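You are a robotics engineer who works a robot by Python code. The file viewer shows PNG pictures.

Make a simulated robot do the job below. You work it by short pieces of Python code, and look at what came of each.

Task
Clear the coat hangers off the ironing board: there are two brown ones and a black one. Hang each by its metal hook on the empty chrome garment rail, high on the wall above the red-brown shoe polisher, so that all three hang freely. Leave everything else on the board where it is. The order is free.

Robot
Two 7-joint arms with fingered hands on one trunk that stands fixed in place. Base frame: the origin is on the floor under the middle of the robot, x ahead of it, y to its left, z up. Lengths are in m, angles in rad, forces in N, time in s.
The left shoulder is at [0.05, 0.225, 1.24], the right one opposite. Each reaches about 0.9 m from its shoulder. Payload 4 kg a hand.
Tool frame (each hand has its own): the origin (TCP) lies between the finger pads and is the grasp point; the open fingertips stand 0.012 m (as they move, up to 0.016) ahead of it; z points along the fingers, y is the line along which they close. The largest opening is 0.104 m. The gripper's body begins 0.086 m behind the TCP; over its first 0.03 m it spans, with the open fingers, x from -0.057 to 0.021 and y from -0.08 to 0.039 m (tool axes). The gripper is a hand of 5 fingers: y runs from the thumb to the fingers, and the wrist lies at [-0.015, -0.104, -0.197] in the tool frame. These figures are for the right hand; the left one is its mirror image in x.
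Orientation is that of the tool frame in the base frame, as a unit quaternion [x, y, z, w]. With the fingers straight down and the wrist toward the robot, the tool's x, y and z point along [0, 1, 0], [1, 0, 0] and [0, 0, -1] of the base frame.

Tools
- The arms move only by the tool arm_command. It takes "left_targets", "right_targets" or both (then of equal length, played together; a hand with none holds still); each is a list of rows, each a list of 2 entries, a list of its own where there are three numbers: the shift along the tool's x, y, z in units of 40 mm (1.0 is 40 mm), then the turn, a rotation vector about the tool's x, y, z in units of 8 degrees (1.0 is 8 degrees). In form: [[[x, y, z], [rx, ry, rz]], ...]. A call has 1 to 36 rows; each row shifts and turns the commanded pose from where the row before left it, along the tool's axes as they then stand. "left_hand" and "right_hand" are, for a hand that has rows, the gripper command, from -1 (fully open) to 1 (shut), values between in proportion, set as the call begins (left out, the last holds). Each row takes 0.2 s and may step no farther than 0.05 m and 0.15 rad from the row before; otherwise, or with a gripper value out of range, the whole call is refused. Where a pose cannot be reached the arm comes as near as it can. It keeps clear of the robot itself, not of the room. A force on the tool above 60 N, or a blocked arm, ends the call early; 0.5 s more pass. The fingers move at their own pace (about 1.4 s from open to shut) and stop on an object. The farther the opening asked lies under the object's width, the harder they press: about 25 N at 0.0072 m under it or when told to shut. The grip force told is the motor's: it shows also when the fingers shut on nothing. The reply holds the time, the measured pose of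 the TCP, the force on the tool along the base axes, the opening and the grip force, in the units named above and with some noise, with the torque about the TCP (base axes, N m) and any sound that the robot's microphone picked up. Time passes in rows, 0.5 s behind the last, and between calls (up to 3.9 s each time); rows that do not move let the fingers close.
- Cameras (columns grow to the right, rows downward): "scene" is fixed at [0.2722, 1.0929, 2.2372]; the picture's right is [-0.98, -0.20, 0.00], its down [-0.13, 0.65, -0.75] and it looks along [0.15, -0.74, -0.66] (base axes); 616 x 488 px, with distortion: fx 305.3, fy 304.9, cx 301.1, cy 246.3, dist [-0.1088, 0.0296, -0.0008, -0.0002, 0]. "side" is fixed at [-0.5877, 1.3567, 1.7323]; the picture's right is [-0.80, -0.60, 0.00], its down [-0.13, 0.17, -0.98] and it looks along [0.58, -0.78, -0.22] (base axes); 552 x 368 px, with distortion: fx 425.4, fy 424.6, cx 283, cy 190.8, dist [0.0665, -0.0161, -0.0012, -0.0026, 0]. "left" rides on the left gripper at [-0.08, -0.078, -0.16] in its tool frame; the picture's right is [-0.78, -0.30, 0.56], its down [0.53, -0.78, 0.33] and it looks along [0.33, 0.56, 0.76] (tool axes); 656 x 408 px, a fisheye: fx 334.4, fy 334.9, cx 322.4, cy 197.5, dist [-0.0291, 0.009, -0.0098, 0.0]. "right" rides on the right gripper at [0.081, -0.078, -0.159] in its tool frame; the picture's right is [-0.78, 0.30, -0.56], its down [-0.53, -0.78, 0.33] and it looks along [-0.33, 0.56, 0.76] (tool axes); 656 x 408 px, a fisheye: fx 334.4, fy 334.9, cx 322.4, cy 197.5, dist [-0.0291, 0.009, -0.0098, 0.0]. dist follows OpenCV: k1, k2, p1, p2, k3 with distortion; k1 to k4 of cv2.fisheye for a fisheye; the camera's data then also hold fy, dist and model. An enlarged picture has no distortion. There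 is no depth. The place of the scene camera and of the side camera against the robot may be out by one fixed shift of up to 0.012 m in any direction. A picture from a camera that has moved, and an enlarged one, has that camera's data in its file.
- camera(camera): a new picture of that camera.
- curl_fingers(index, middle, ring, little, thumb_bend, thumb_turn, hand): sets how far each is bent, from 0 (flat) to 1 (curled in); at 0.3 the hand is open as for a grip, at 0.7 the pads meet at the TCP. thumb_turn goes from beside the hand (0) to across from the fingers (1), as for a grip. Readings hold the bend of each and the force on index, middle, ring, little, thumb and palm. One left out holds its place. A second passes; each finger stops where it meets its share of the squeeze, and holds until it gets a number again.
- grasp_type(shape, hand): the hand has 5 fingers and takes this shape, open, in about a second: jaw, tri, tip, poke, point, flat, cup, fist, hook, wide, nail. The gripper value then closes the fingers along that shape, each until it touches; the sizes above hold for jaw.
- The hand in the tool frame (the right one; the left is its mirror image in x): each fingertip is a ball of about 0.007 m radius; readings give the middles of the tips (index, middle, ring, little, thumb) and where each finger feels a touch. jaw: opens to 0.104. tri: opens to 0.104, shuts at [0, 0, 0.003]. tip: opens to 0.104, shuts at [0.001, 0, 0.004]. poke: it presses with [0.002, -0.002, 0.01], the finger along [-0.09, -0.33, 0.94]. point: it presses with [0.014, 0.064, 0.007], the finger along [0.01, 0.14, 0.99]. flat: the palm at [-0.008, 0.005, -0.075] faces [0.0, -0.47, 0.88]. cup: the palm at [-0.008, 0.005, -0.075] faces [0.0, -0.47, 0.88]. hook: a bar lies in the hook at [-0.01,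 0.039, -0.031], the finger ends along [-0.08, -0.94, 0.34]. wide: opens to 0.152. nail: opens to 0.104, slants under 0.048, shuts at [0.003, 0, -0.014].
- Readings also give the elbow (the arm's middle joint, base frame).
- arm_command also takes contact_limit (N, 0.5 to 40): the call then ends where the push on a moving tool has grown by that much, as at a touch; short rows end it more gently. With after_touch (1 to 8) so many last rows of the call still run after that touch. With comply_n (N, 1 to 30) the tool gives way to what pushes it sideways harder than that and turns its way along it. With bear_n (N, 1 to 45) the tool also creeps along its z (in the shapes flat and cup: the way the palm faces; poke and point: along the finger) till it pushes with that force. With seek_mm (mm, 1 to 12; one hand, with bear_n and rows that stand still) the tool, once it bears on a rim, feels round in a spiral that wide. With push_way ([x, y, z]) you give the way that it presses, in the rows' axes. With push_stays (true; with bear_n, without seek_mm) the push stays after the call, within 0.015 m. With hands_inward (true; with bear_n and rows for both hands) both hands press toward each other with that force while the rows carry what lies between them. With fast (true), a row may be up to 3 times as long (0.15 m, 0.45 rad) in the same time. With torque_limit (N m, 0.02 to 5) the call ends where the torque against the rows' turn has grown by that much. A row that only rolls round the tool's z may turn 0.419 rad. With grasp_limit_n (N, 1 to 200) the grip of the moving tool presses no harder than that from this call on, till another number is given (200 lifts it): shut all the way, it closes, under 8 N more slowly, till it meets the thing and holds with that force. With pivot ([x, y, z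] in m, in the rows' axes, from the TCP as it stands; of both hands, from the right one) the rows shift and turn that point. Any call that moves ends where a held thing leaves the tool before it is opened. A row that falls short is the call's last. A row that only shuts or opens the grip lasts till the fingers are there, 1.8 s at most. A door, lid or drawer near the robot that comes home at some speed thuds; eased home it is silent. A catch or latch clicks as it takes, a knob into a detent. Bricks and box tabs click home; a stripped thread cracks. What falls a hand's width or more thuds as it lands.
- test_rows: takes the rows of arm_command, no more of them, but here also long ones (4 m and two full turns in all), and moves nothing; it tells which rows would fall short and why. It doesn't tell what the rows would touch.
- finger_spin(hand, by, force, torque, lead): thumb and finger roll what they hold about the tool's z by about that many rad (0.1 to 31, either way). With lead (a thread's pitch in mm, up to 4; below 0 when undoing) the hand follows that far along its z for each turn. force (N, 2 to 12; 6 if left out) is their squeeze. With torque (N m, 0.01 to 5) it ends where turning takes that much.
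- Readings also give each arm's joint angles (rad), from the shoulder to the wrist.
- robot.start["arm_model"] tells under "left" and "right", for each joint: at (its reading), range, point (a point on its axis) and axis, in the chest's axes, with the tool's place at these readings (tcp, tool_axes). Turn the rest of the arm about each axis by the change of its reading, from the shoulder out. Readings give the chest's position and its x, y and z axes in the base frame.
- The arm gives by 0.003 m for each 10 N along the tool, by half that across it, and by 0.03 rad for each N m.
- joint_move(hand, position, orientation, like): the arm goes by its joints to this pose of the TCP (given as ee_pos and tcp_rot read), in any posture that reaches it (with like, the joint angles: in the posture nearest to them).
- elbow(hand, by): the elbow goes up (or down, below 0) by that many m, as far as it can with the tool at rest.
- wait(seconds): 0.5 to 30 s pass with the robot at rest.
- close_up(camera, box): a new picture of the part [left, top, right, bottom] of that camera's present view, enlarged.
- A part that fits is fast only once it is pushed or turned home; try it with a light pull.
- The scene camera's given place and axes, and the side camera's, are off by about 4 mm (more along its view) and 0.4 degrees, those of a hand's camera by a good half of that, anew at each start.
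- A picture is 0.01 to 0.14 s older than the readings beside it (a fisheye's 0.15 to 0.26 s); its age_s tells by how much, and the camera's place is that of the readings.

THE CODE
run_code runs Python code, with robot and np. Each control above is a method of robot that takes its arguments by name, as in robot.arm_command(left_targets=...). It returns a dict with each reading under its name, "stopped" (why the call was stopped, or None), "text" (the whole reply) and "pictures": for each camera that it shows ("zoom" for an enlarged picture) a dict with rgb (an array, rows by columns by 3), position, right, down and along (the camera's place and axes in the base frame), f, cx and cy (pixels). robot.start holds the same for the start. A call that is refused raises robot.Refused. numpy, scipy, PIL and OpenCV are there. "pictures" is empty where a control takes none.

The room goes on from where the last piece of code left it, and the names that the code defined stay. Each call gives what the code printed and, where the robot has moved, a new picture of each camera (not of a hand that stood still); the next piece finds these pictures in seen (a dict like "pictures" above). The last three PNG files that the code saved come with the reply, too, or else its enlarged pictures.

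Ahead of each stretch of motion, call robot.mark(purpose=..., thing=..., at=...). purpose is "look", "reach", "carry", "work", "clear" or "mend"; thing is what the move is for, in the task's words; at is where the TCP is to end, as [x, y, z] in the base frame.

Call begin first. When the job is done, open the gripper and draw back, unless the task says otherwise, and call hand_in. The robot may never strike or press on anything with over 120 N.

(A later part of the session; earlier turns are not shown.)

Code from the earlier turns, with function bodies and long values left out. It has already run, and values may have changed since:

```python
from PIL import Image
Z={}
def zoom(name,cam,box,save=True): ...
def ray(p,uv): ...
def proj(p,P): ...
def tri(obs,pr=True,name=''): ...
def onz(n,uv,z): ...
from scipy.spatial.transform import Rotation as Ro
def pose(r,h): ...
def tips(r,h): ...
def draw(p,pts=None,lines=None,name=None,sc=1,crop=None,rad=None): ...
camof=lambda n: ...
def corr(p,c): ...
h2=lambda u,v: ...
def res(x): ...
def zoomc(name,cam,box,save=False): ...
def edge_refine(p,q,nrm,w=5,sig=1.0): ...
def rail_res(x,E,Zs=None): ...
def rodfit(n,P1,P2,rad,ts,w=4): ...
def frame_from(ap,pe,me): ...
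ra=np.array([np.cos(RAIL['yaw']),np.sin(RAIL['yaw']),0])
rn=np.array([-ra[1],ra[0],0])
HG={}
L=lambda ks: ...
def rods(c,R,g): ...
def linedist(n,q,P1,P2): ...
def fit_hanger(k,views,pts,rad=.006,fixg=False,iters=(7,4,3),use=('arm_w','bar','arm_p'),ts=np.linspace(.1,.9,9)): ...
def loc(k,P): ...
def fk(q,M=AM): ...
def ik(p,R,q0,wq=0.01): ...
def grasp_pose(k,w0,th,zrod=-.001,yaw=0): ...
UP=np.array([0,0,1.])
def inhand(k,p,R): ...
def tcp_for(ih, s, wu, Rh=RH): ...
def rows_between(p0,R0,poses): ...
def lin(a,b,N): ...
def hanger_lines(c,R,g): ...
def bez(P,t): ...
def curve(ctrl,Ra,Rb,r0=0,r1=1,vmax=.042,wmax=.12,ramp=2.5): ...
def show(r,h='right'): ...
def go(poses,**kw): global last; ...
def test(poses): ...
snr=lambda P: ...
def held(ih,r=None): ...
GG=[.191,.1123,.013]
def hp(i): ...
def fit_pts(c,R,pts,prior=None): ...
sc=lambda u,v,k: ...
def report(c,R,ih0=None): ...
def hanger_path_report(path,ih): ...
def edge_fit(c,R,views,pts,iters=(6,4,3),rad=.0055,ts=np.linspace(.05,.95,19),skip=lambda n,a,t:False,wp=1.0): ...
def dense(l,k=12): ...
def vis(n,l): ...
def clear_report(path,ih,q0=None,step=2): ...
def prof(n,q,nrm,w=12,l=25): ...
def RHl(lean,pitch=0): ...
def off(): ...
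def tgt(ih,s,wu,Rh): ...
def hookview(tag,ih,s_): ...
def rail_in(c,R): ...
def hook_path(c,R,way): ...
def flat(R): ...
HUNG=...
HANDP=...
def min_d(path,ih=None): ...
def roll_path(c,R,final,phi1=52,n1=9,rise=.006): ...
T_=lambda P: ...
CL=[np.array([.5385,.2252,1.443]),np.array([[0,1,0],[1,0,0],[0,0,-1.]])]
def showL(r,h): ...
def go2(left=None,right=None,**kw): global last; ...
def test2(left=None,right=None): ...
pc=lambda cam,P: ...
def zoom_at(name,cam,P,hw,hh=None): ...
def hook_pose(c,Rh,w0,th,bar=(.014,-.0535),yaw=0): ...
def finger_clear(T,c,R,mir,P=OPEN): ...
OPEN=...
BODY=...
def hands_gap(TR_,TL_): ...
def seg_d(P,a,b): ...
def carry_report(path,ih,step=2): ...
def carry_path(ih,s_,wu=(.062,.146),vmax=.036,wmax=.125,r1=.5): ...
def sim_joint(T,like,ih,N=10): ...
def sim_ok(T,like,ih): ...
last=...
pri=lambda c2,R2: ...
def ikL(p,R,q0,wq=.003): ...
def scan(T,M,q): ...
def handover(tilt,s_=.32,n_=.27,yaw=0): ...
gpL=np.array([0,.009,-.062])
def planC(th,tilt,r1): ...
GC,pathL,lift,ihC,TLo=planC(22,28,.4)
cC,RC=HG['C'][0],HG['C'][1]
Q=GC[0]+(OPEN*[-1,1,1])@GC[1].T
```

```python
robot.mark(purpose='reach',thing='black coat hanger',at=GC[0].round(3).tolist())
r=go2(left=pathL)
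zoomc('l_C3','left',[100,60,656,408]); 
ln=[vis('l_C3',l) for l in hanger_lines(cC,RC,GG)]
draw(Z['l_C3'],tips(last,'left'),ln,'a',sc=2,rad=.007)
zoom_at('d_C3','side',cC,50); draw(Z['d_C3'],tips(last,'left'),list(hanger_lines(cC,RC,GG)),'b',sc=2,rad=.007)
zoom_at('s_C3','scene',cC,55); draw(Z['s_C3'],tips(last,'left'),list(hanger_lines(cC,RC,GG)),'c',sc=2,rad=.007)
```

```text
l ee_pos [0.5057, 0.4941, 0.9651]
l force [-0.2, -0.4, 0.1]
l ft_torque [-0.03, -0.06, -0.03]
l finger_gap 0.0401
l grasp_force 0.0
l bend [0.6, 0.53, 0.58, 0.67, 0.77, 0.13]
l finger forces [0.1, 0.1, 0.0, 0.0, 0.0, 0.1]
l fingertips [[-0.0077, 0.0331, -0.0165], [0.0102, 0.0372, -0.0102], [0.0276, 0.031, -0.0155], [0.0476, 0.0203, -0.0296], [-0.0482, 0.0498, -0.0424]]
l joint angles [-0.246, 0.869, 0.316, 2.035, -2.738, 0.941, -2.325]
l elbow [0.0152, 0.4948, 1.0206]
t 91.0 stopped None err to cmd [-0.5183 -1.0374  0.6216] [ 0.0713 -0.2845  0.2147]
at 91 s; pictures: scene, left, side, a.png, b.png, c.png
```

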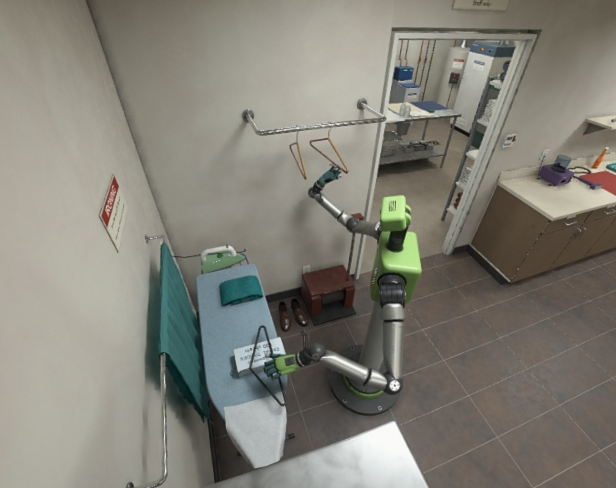

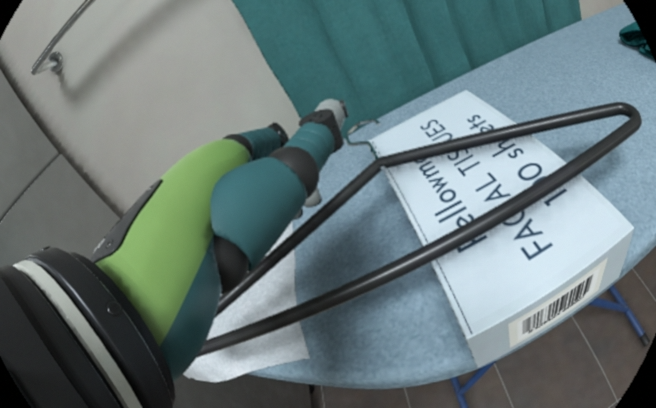

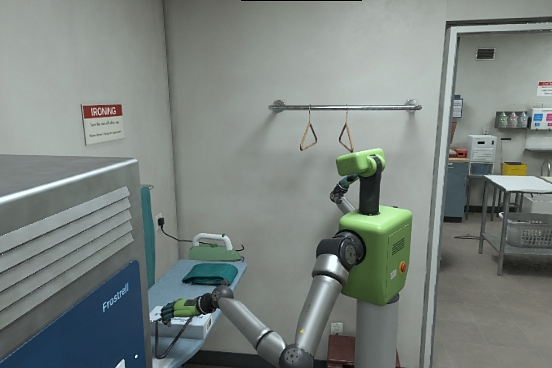

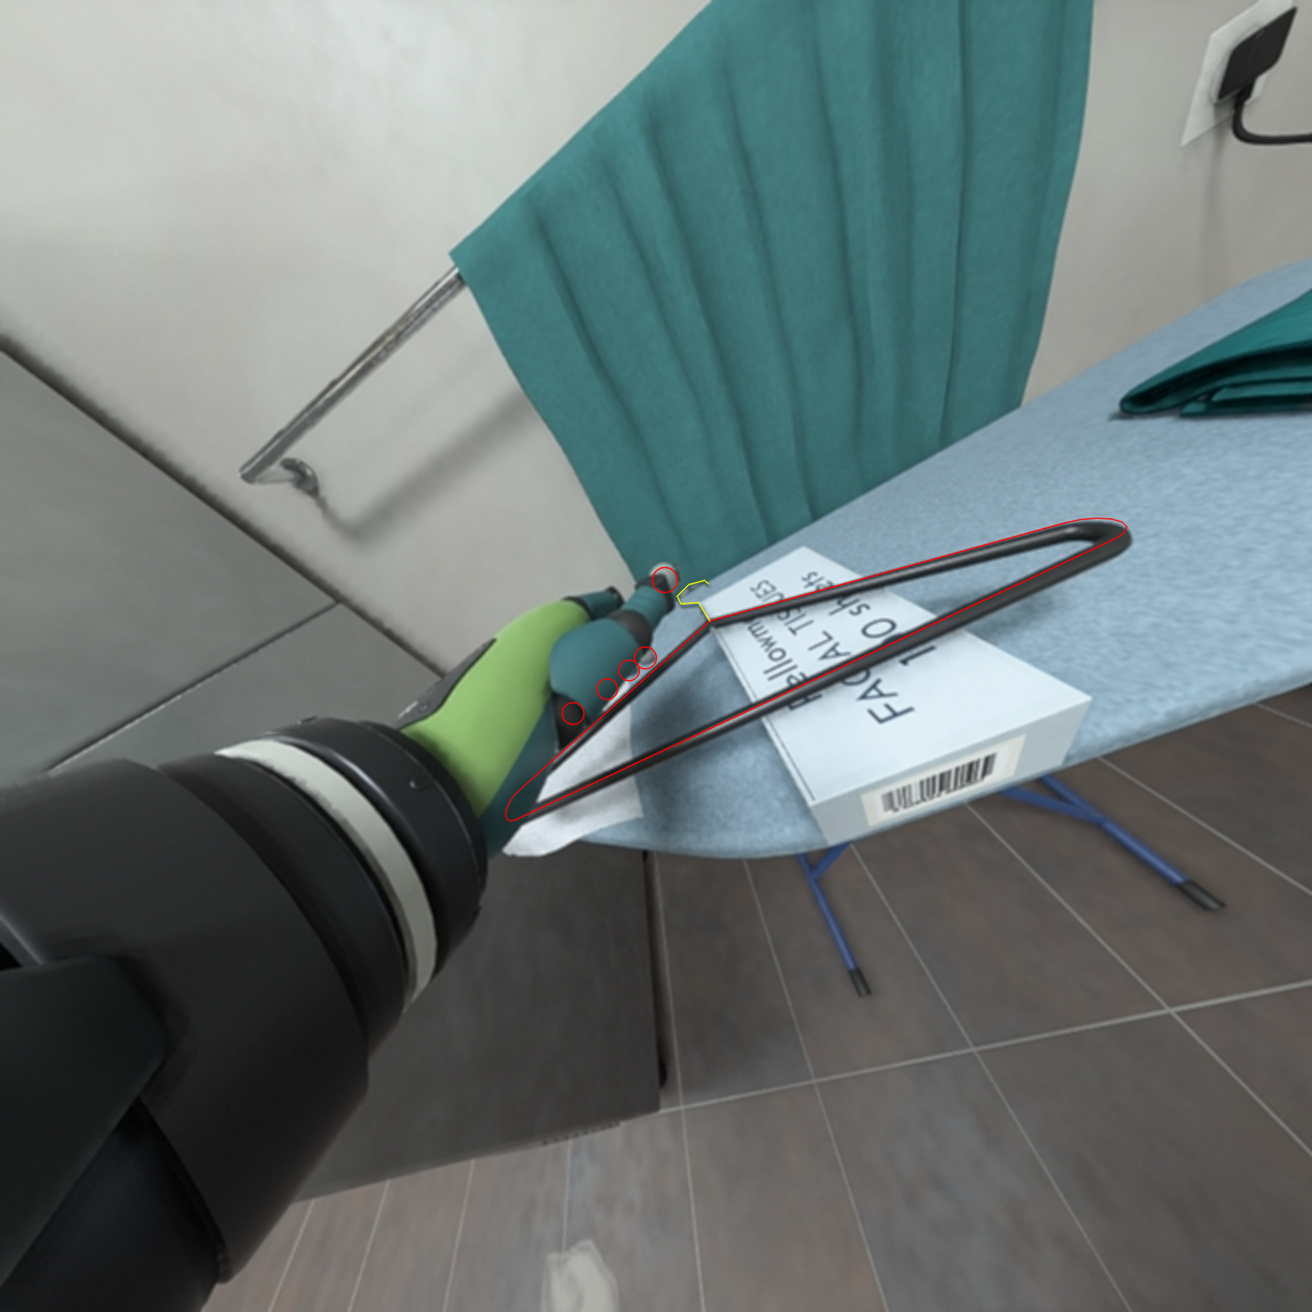

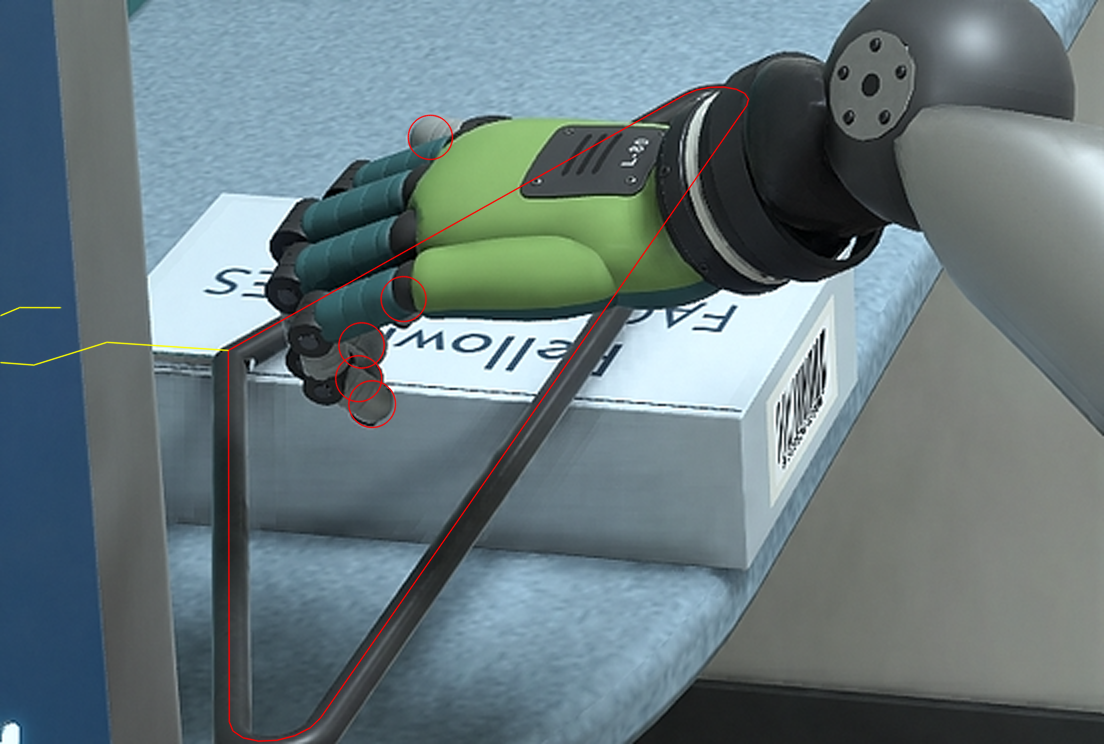

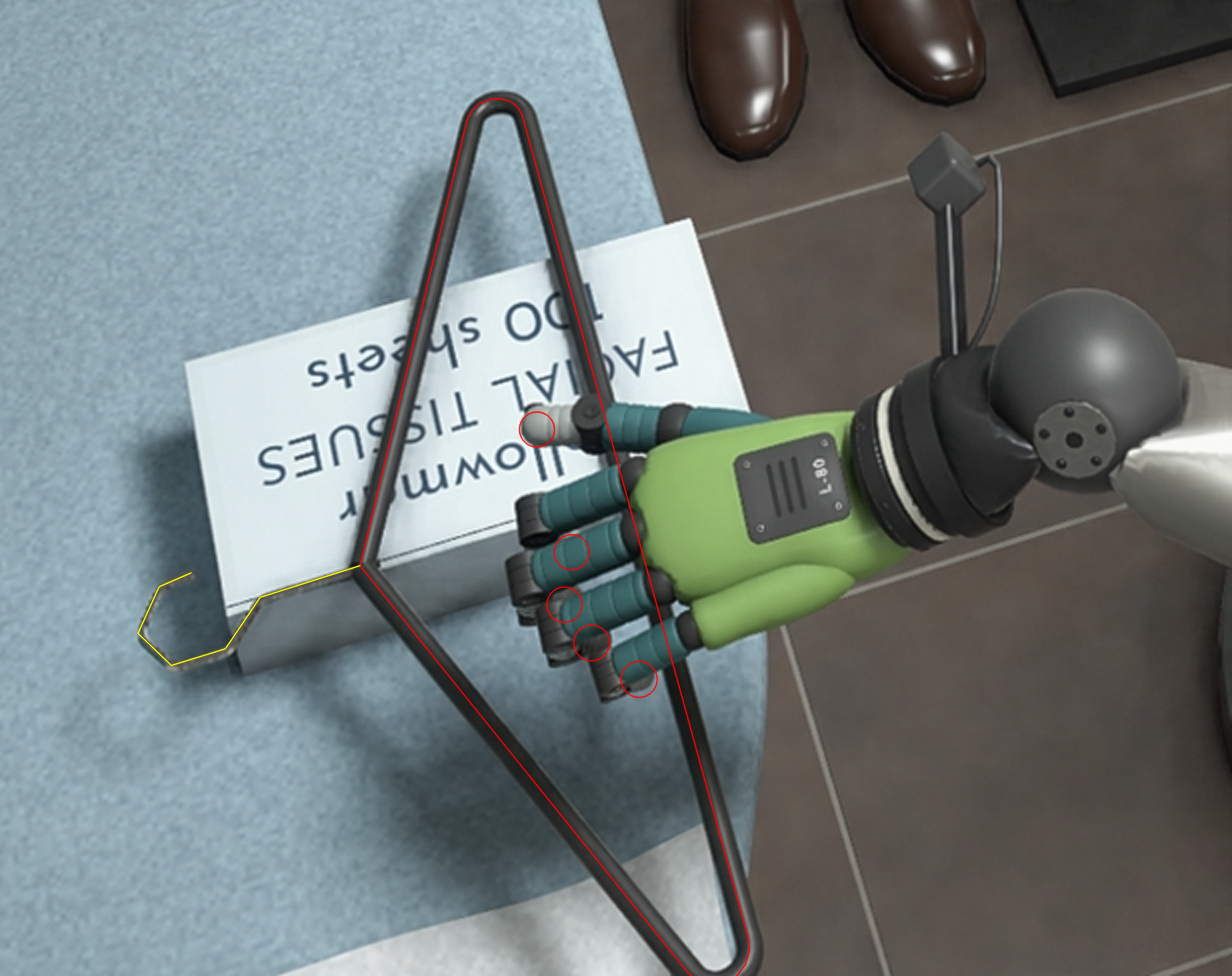

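```python
down=curve([CL[0],GC[0]],CL[1],GC[1],vmax=.015,ramp=1.5)
test2(left=down+lift)
t=robot.test_rows(left_targets=rows_between(CL[0],CL[1],down+lift))['text']
if 'every row is in reach' in t:
    robot.mark(purpose='reach',thing='black coat hanger',at=GC[0].round(3).tolist())
    r=go2(left=down,contact_limit=3)
    zoomc('l_C4','left',[200,100,656,408]); 
    ln=[vis('l_C4',l) for l in hanger_lines(cC,RC,GG)]
    draw(Z['l_C4'],tips(last,'left'),ln,'a',sc=1,rad=.007)
    zoom_at('d_C4','side',cC,50); draw(Z['d_C4'],tips(last,'left'),list(hanger_lines(cC,RC,GG)),'b',sc=2,rad=.007)
    zoom_at('s_C4','scene',cC,55); draw(Z['s_C4'],tips(last,'left'),list(hanger_lines(cC,RC,GG)),'c',sc=2,rad=.007)
```

```text
28 ['every row is in reach']
l ee_pos [0.5066, 0.4941, 0.8913]
l force [0.3, 0.5, 0.8]
l ft_torque [-0.01, 0.0, -0.02]
l finger_gap 0.0401
l grasp_force 0.1
l bend [0.6, 0.53, 0.58, 0.67, 0.77, 0.13]
l finger forces [0.0, 0.0, 0.1, 0.0, 0.1, 0.0]
l fingertips [[-0.0077, 0.0331, -0.0165], [0.0102, 0.0372, -0.0102], [0.0276, 0.031, -0.0155], [0.0476, 0.0203, -0.0296], [-0.0482, 0.0498, -0.0424]]
l joint angles [-0.255, 0.738, 0.244, 1.92, -2.857, 0.784, -2.367]
l elbow [0.0014, 0.4657, 0.9895]
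t 94.5 stopped None err to cmd [ 0.3817 -1.0374  1.8216] [ 0.0713 -0.2845  0.2147]
at 95 s; pictures: scene, left, side, a.png, b.png, c.png
```

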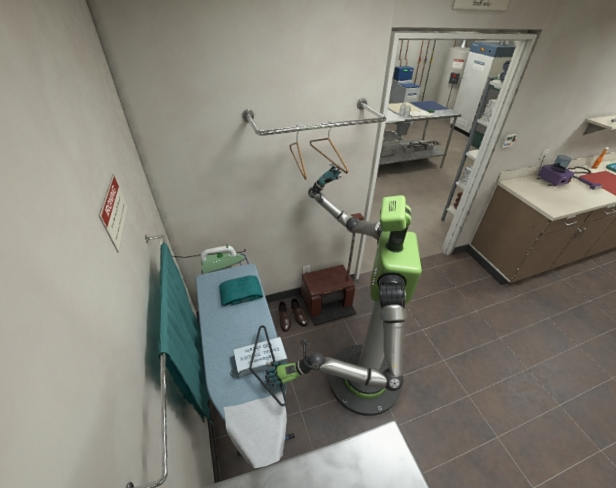

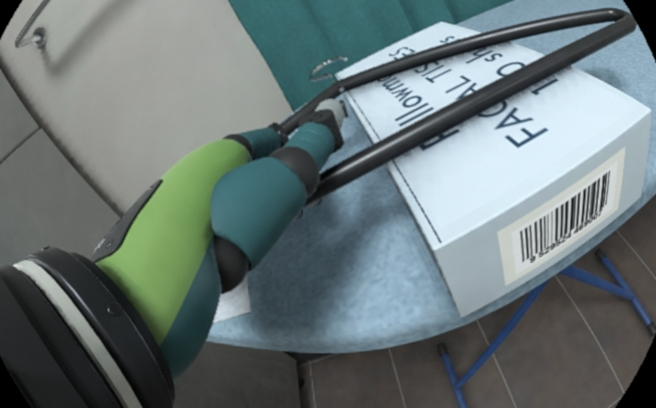

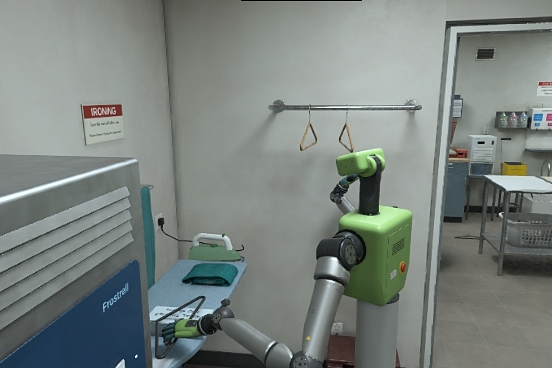

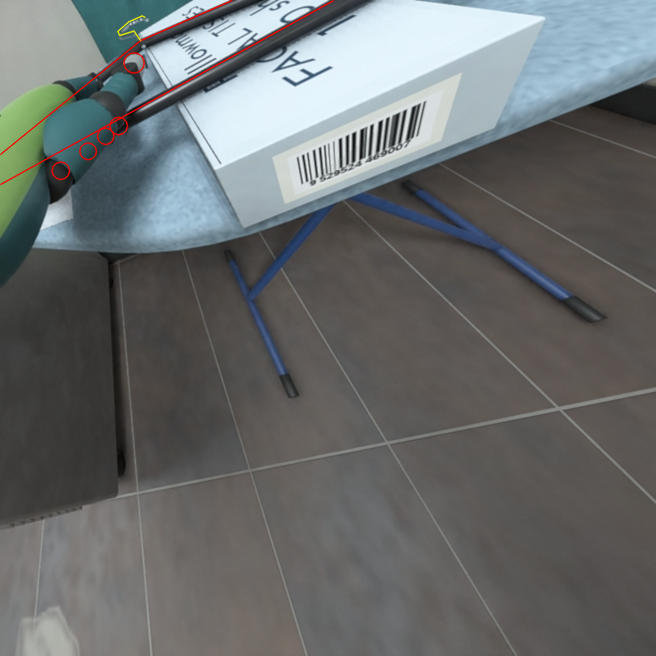

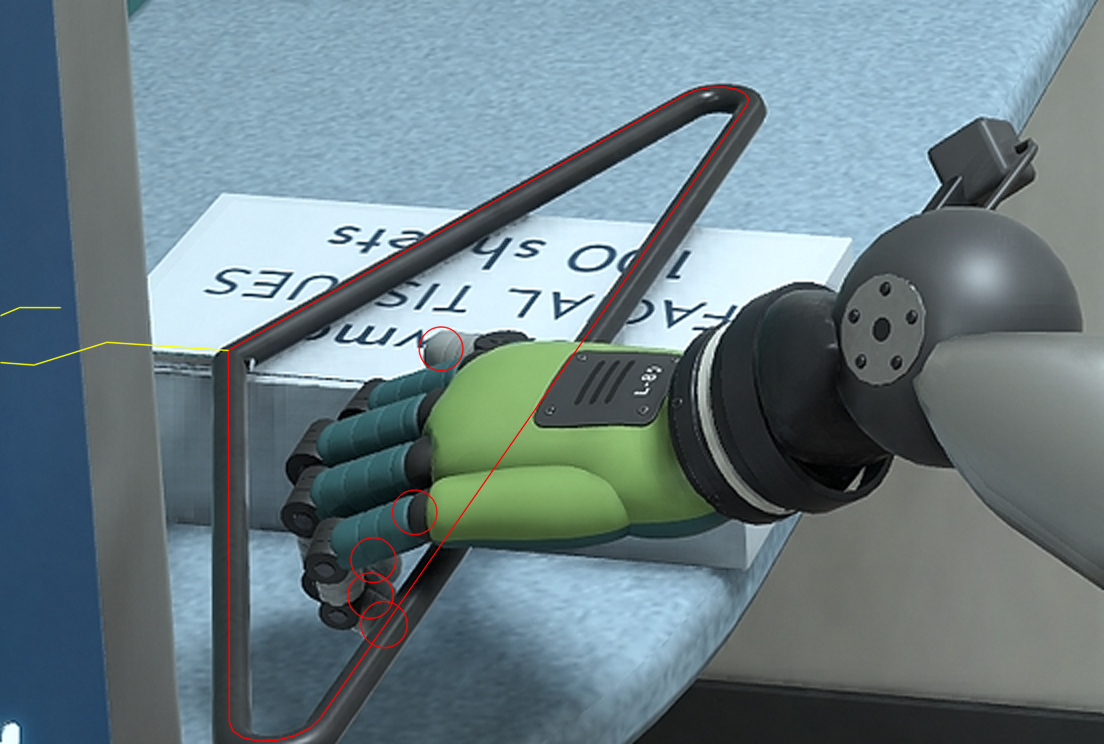

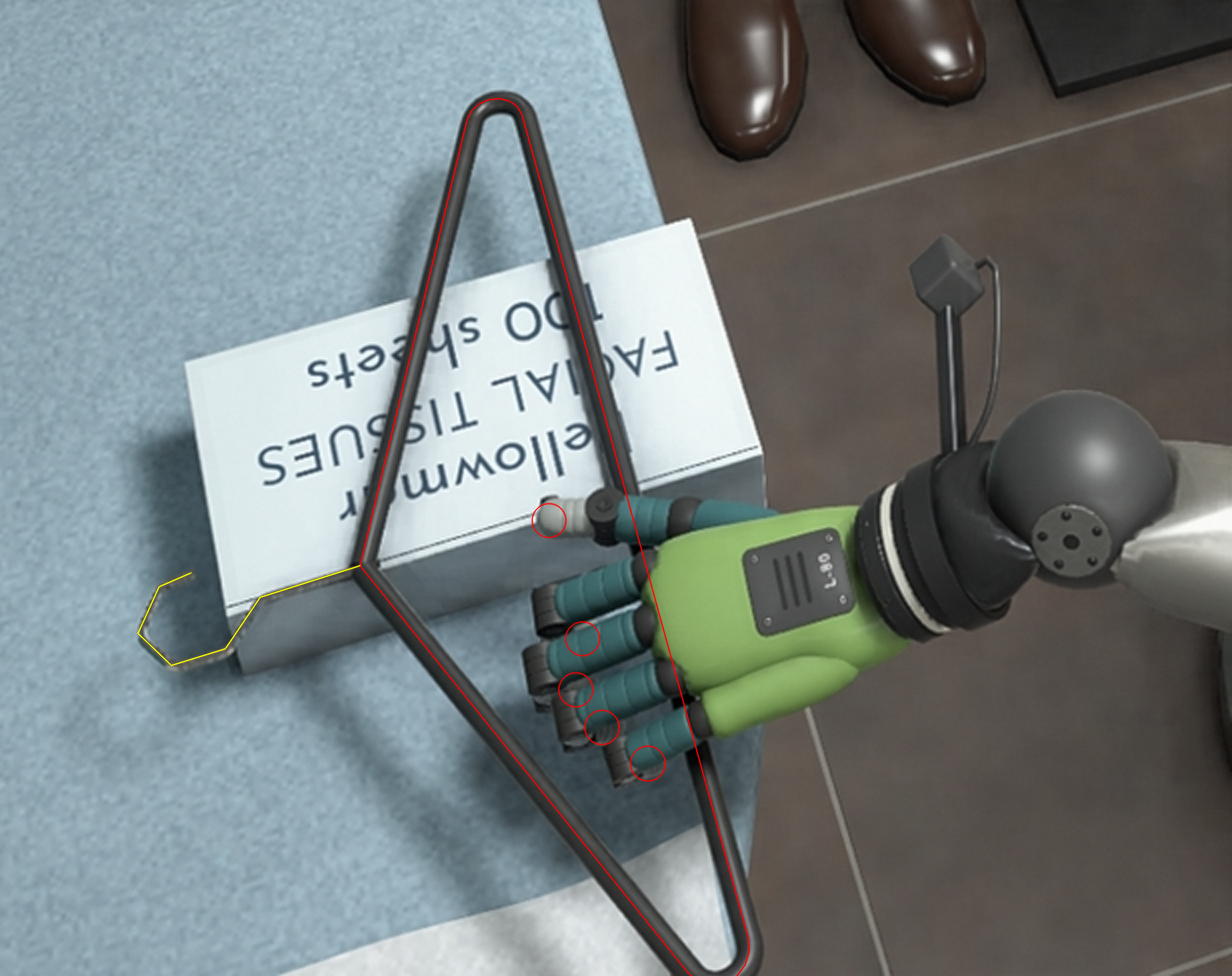

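```python
robot.mark(purpose='reach',thing='black coat hanger',at=GC[0].round(3).tolist())
r=go2(left=[tuple(CL)]*12,left_hand=1)
zoomc('l_C5','left',[200,0,656,280]); 
ln=[vis('l_C5',l) for l in hanger_lines(cC,RC,GG)]
draw(Z['l_C5'],tips(last,'left'),ln,'a',sc=2,rad=.007)
zoom_at('d_C5','side',cC,50); draw(Z['d_C5'],tips(last,'left'),list(hanger_lines(cC,RC,GG)),'b',sc=2,rad=.007)
zoom_at('s_C5','scene',cC,62); draw(Z['s_C5'],tips(last,'left'),list(hanger_lines(cC,RC,GG)),'c',sc=2,rad=.007)
```

```text
l ee_pos [0.5064, 0.4939, 0.8911]
l force [-0.1, 0.2, 0.6]
l ft_torque [-0.09, -0.05, 0.03]
l finger_gap 0.0
l grasp_force 25.0
l bend [0.97, 1.0, 1.0, 0.98, 0.77, 0.13]
l finger forces [4.3, 3.5, 2.1, 1.6, 6.5, 3.6]
l fingertips [[-0.0075, 0.0005, -0.0547], [0.0099, -0.0011, -0.0587], [0.0264, -0.0021, -0.0631], [0.0442, -0.0019, -0.0645], [-0.0475, 0.0502, -0.0427]]
l joint angles [-0.257, 0.737, 0.246, 1.92, -2.859, 0.782, -2.365]
l elbow [0.0038, 0.4639, 0.9884]
t 98.2 stopped None err to cmd [ 0.1817 -1.2374  1.6216] [ 0.0173 -0.2908  0.4643]
>> left_touch: [[-0.0085, 0.0057, -0.0572], [0.0097, 0.0039, -0.0614], [0.0267, 0.0033, -0.0653], [0.0486, 0.0126, -0.0715], [-0.034, 0.0134, -0.0574]]
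at 98 s; pictures: scene, left, side, a.png, b.png, c.png
```

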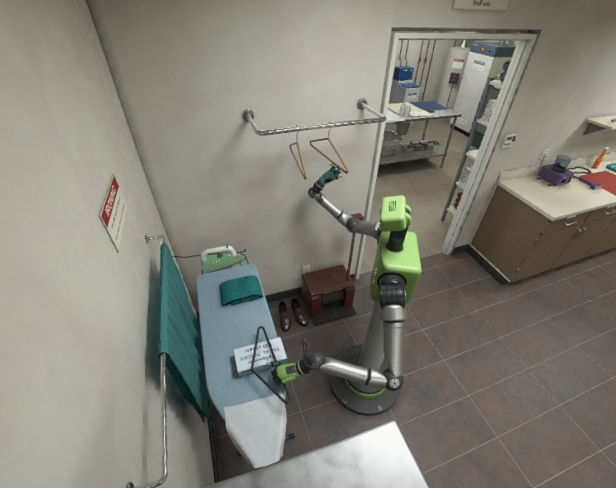

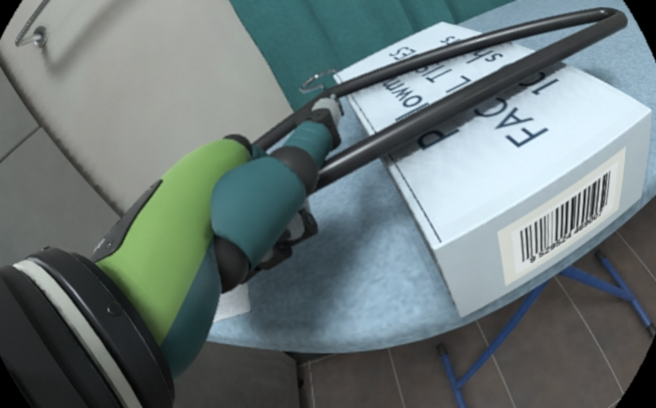

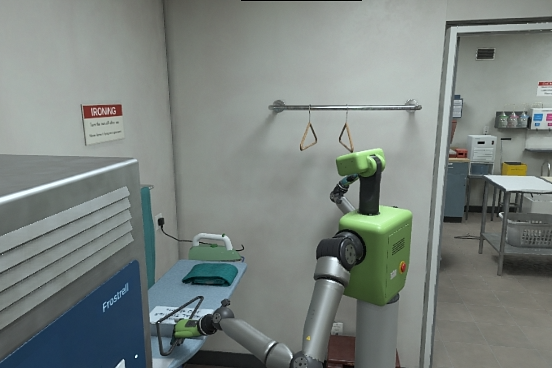

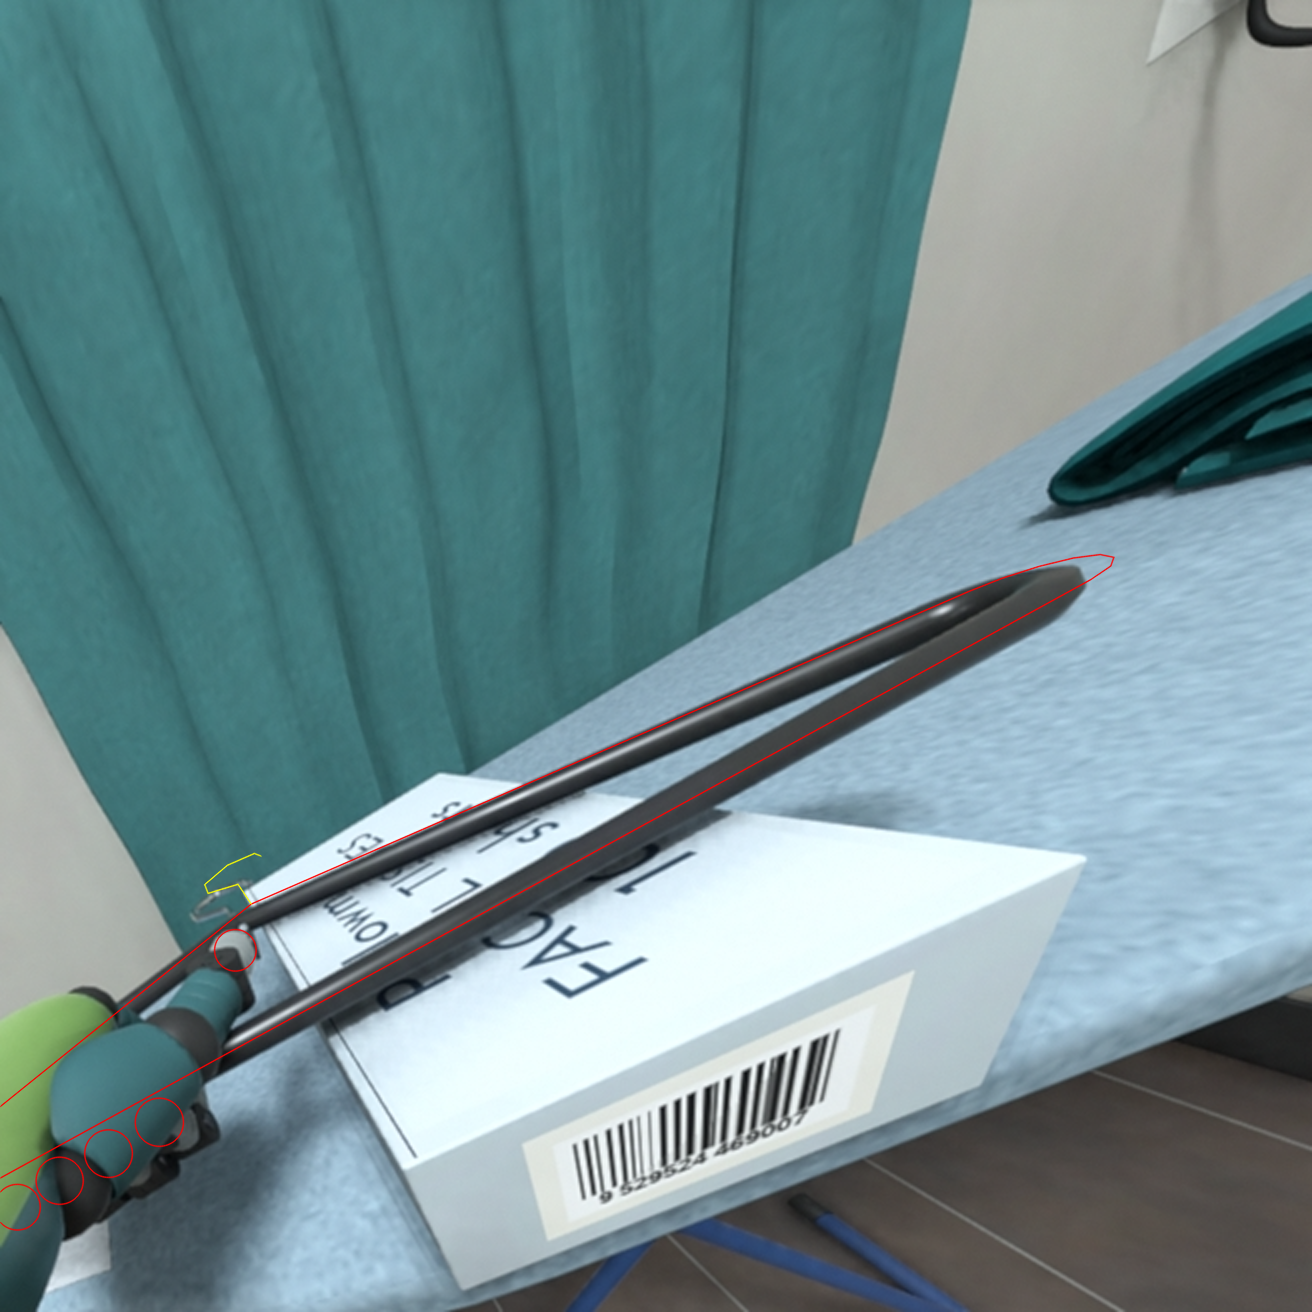

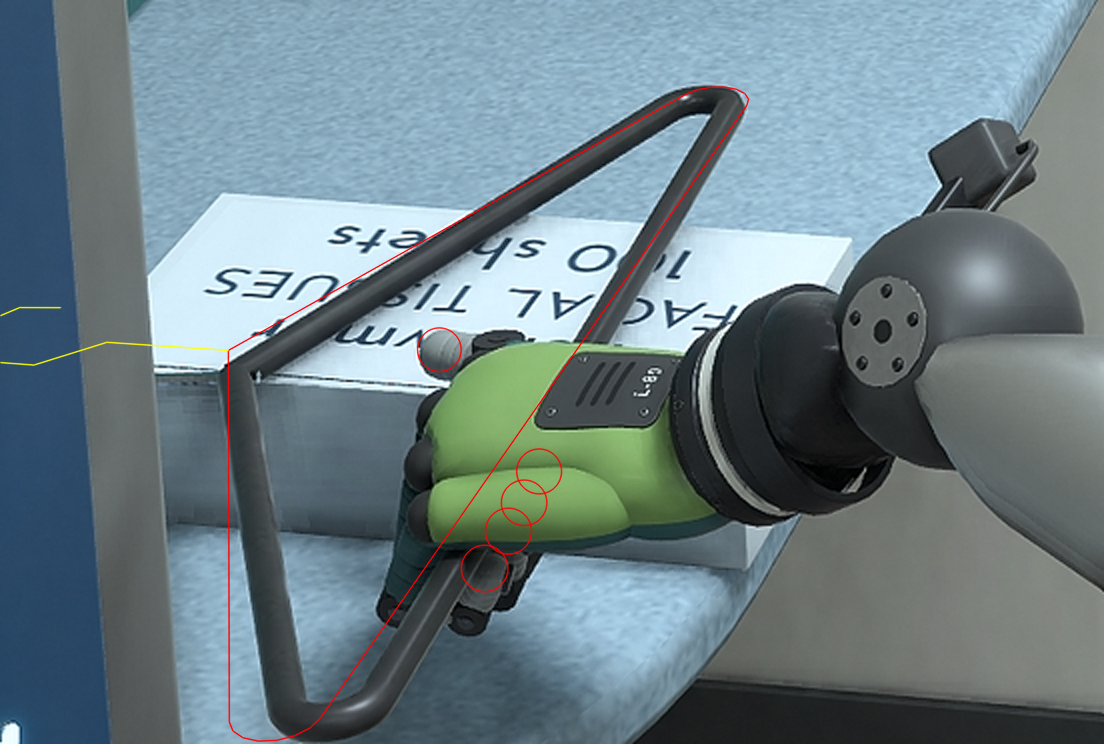

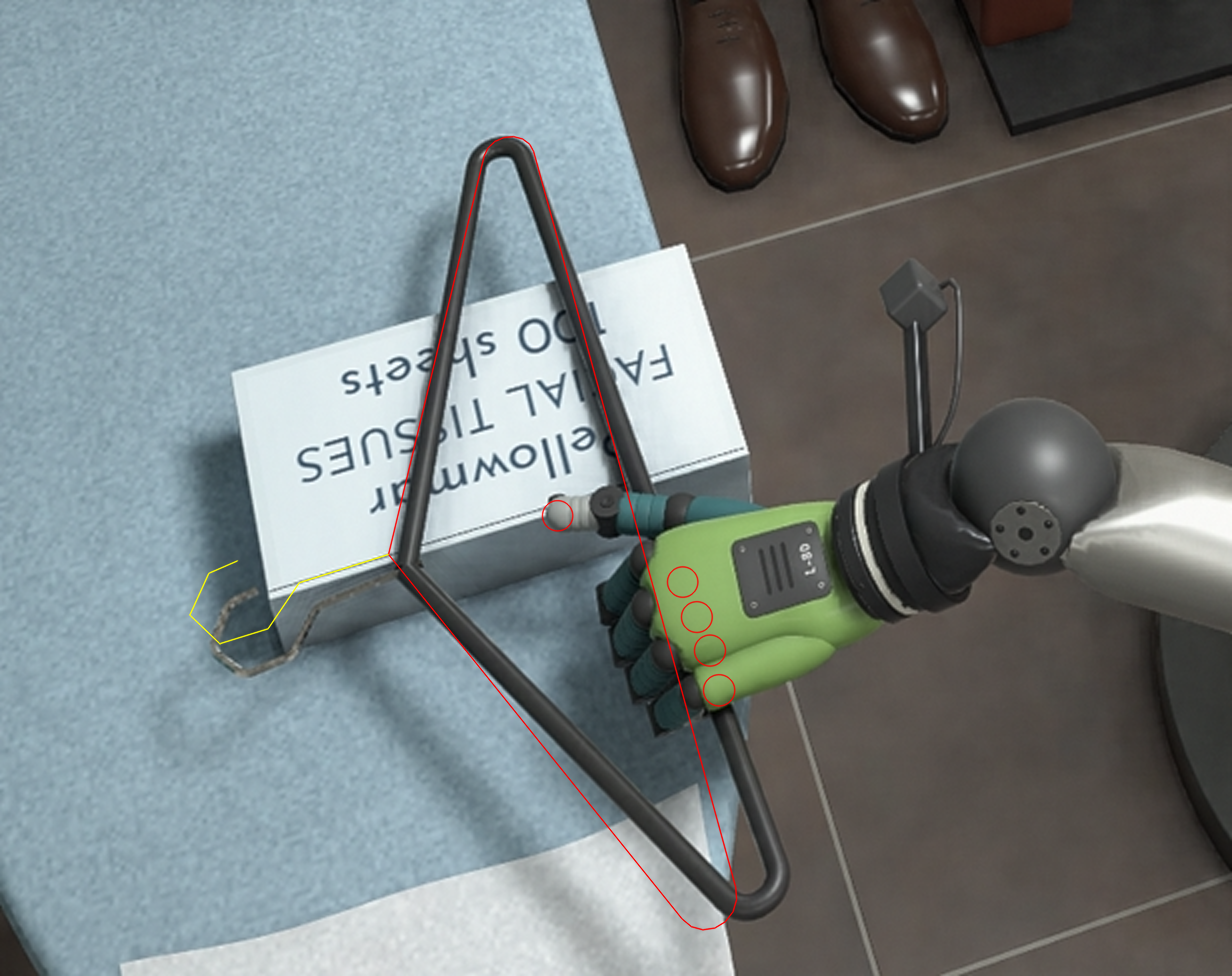

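```python
pts=[('s_C5',h2(*uv),i) for uv,i in [((406,568),0),((318,607),1),((294,655),2),((245,675),3),((217,653),4),((226,605),5),((257,592),6),((497,146),'p'),((755,908),'m')]]
pts+=[('d_C5',h2(*uv),i) for uv,i in [((237,372),0),((708,98),'p'),((325,722),'m')]]
c1,R1=fit_pts(cC,RC,pts)
c1,R1=edge_fit(c1,R1,['s_C5','d_C5','l_C5'],pts,skip=lambda n,a,t:False)
print((c1-cC)@RC, np.degrees(Ro.from_matrix(RC.T@R1).as_rotvec()))
pL,RL=pose(last,'left'); ihL=(RL.T@(c1-pL),RL.T@R1); print('ihL',ihL, 'planned',ihC)
print('grip pt in hanger',(pL+RL@gpL-c1)@R1)
draw(Z['s_C5'],None,list(hanger_lines(c1,R1,GG)),'c',sc=2);draw(Z['d_C5'],None,list(hanger_lines(c1,R1,GG)),'b',sc=2);draw(Z['l_C5'],None,[vis('l_C5',l) for l in hanger_lines(c1,R1,GG)],'a',sc=2)
print(hanger_lines(c1,R1,GG)[1])
print(HANDP.shape, len(HUNG))
```

```text
pt rms 14.79
edges 284 med 1.08
[-0.0152 -0.006  -0.0083] [  3.2739 102.3413   9.5317]
ihL (array([-0.0444,  0.0045, -0.0382]), array([[ 0.398 ,  0.0886, -0.9131],
       [-0.2449,  0.9695, -0.0127],
       [ 0.8841,  0.2287,  0.4076]])) planned (array([-0.0618,  0.0135, -0.042 ]), array([[-0.9816,  0.0715, -0.1769],
       [ 0.    ,  0.9272,  0.3746],
       [ 0.1908,  0.3677, -0.9101]]))
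grip pt in hanger [-0.0045  0.0028 -0.0503]
[[0.607  0.5148 0.9515]
 [0.6418 0.5364 0.958 ]
 [0.656  0.5409 0.9769]
 [0.6743 0.5524 0.98  ]
 [0.6836 0.5626 0.9647]
 [0.6745 0.5612 0.9467]
 [0.6632 0.5546 0.943 ]]
(13, 3) 1
at 98 s; pictures: c.png, b.png, a.png
```

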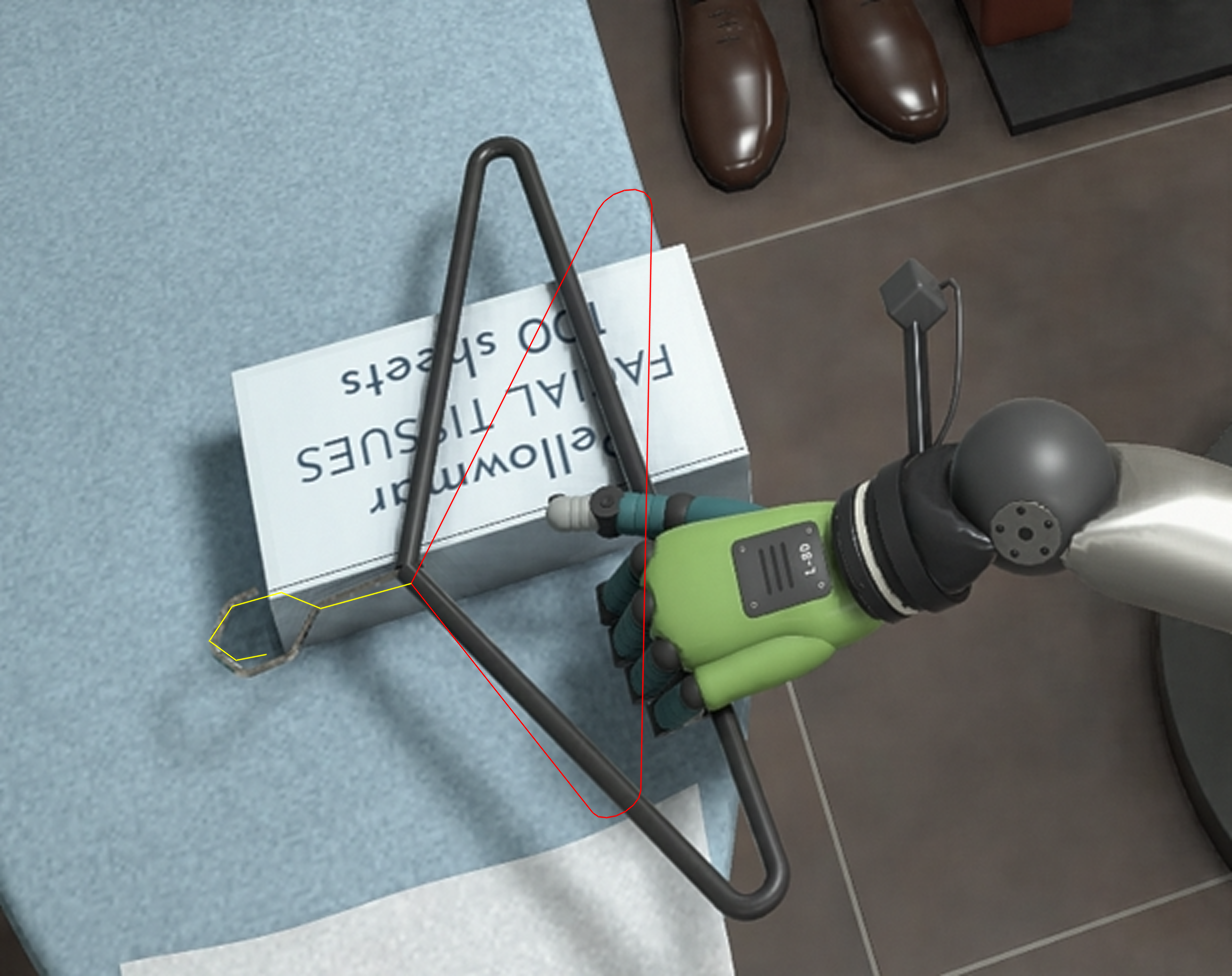

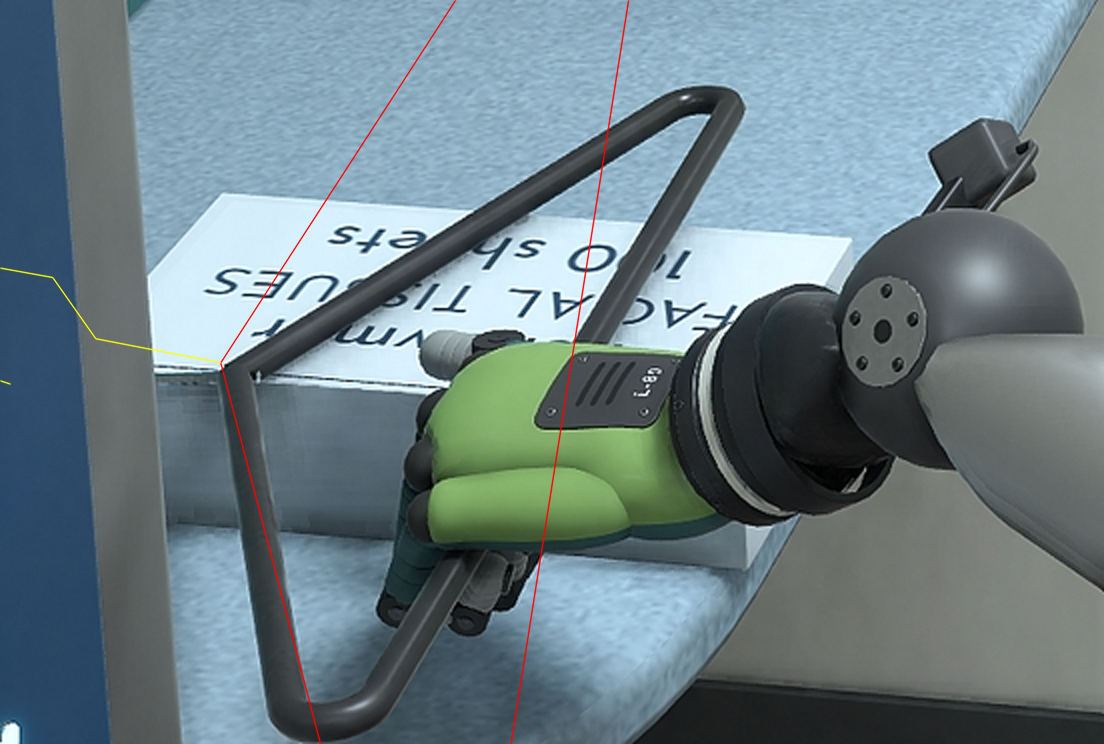

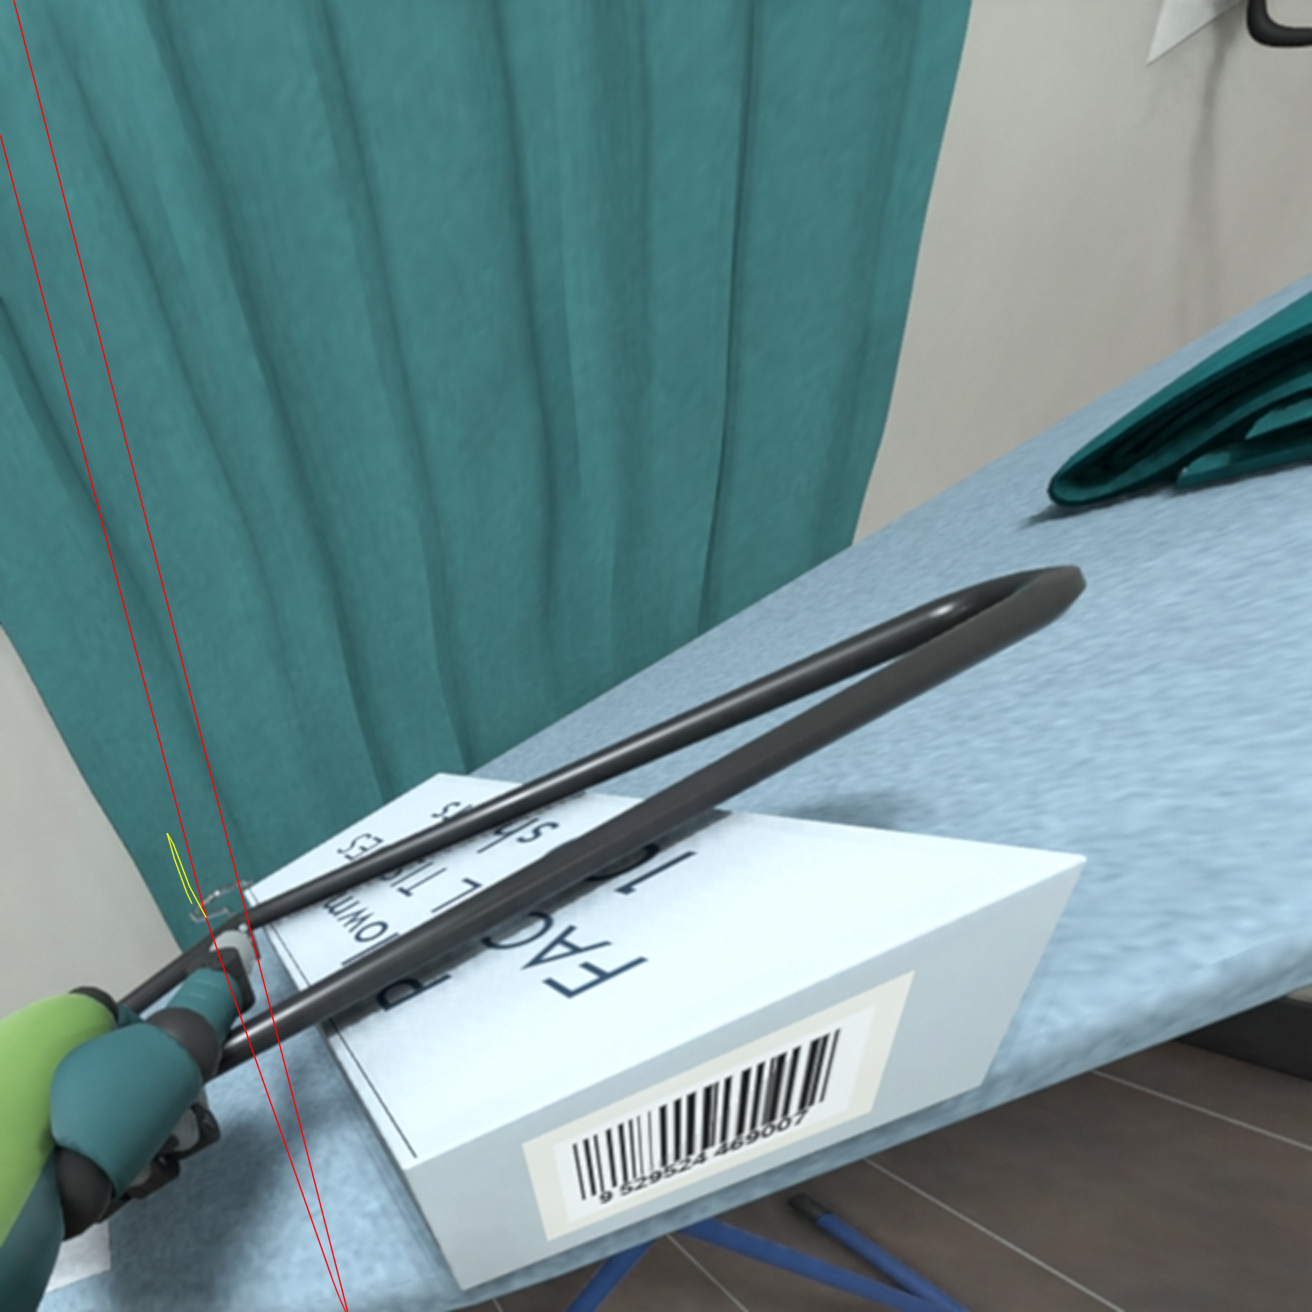

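```python
pts=[('s_C5',h2(*uv),i) for uv,i in [((406,568),0),((318,607),1),((294,655),2),((245,675),3),((217,653),4),((226,605),5),((257,592),6),((497,146),'m'),((755,908),'p')]]
pts+=[('d_C5',h2(*uv),i) for uv,i in [((237,372),0),((708,98),'m'),((325,722),'p')]]
c1,R1=fit_pts(cC,RC,pts)
c1,R1=edge_fit(c1,R1,['s_C5','d_C5','l_C5'],pts,skip=lambda n,a,t:False)
print((c1-cC)@RC, np.degrees(Ro.from_matrix(RC.T@R1).as_rotvec()))
pL,RL=pose(last,'left'); ihL=(RL.T@(c1-pL),RL.T@R1); print('ihL',ihL, 'planned',ihC)
print('grip pt in hanger',(pL+RL@gpL-c1)@R1)
draw(Z['s_C5'],None,list(hanger_lines(c1,R1,GG)),'c',sc=2);draw(Z['d_C5'],None,list(hanger_lines(c1,R1,GG)),'b',sc=2);draw(Z['l_C5'],None,[vis('l_C5',l) for l in hanger_lines(c1,R1,GG)],'a',sc=2)
print(hanger_lines(c1,R1,GG)[1])
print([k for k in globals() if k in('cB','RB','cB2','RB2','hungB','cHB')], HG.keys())
```

```text
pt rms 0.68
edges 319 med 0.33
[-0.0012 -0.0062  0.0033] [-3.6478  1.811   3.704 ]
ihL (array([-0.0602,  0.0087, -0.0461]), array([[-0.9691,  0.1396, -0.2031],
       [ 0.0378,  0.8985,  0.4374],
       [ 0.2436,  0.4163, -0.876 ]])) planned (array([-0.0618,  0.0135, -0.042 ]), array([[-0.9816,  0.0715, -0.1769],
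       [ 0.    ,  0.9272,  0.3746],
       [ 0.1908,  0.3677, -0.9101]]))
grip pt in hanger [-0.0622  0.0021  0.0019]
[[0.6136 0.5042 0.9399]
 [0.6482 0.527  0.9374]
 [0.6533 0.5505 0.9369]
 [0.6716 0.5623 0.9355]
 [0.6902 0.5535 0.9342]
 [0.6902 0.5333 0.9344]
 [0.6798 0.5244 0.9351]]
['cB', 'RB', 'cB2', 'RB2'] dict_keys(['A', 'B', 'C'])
at 98 s; pictures: c.png, b.png, a.png
```

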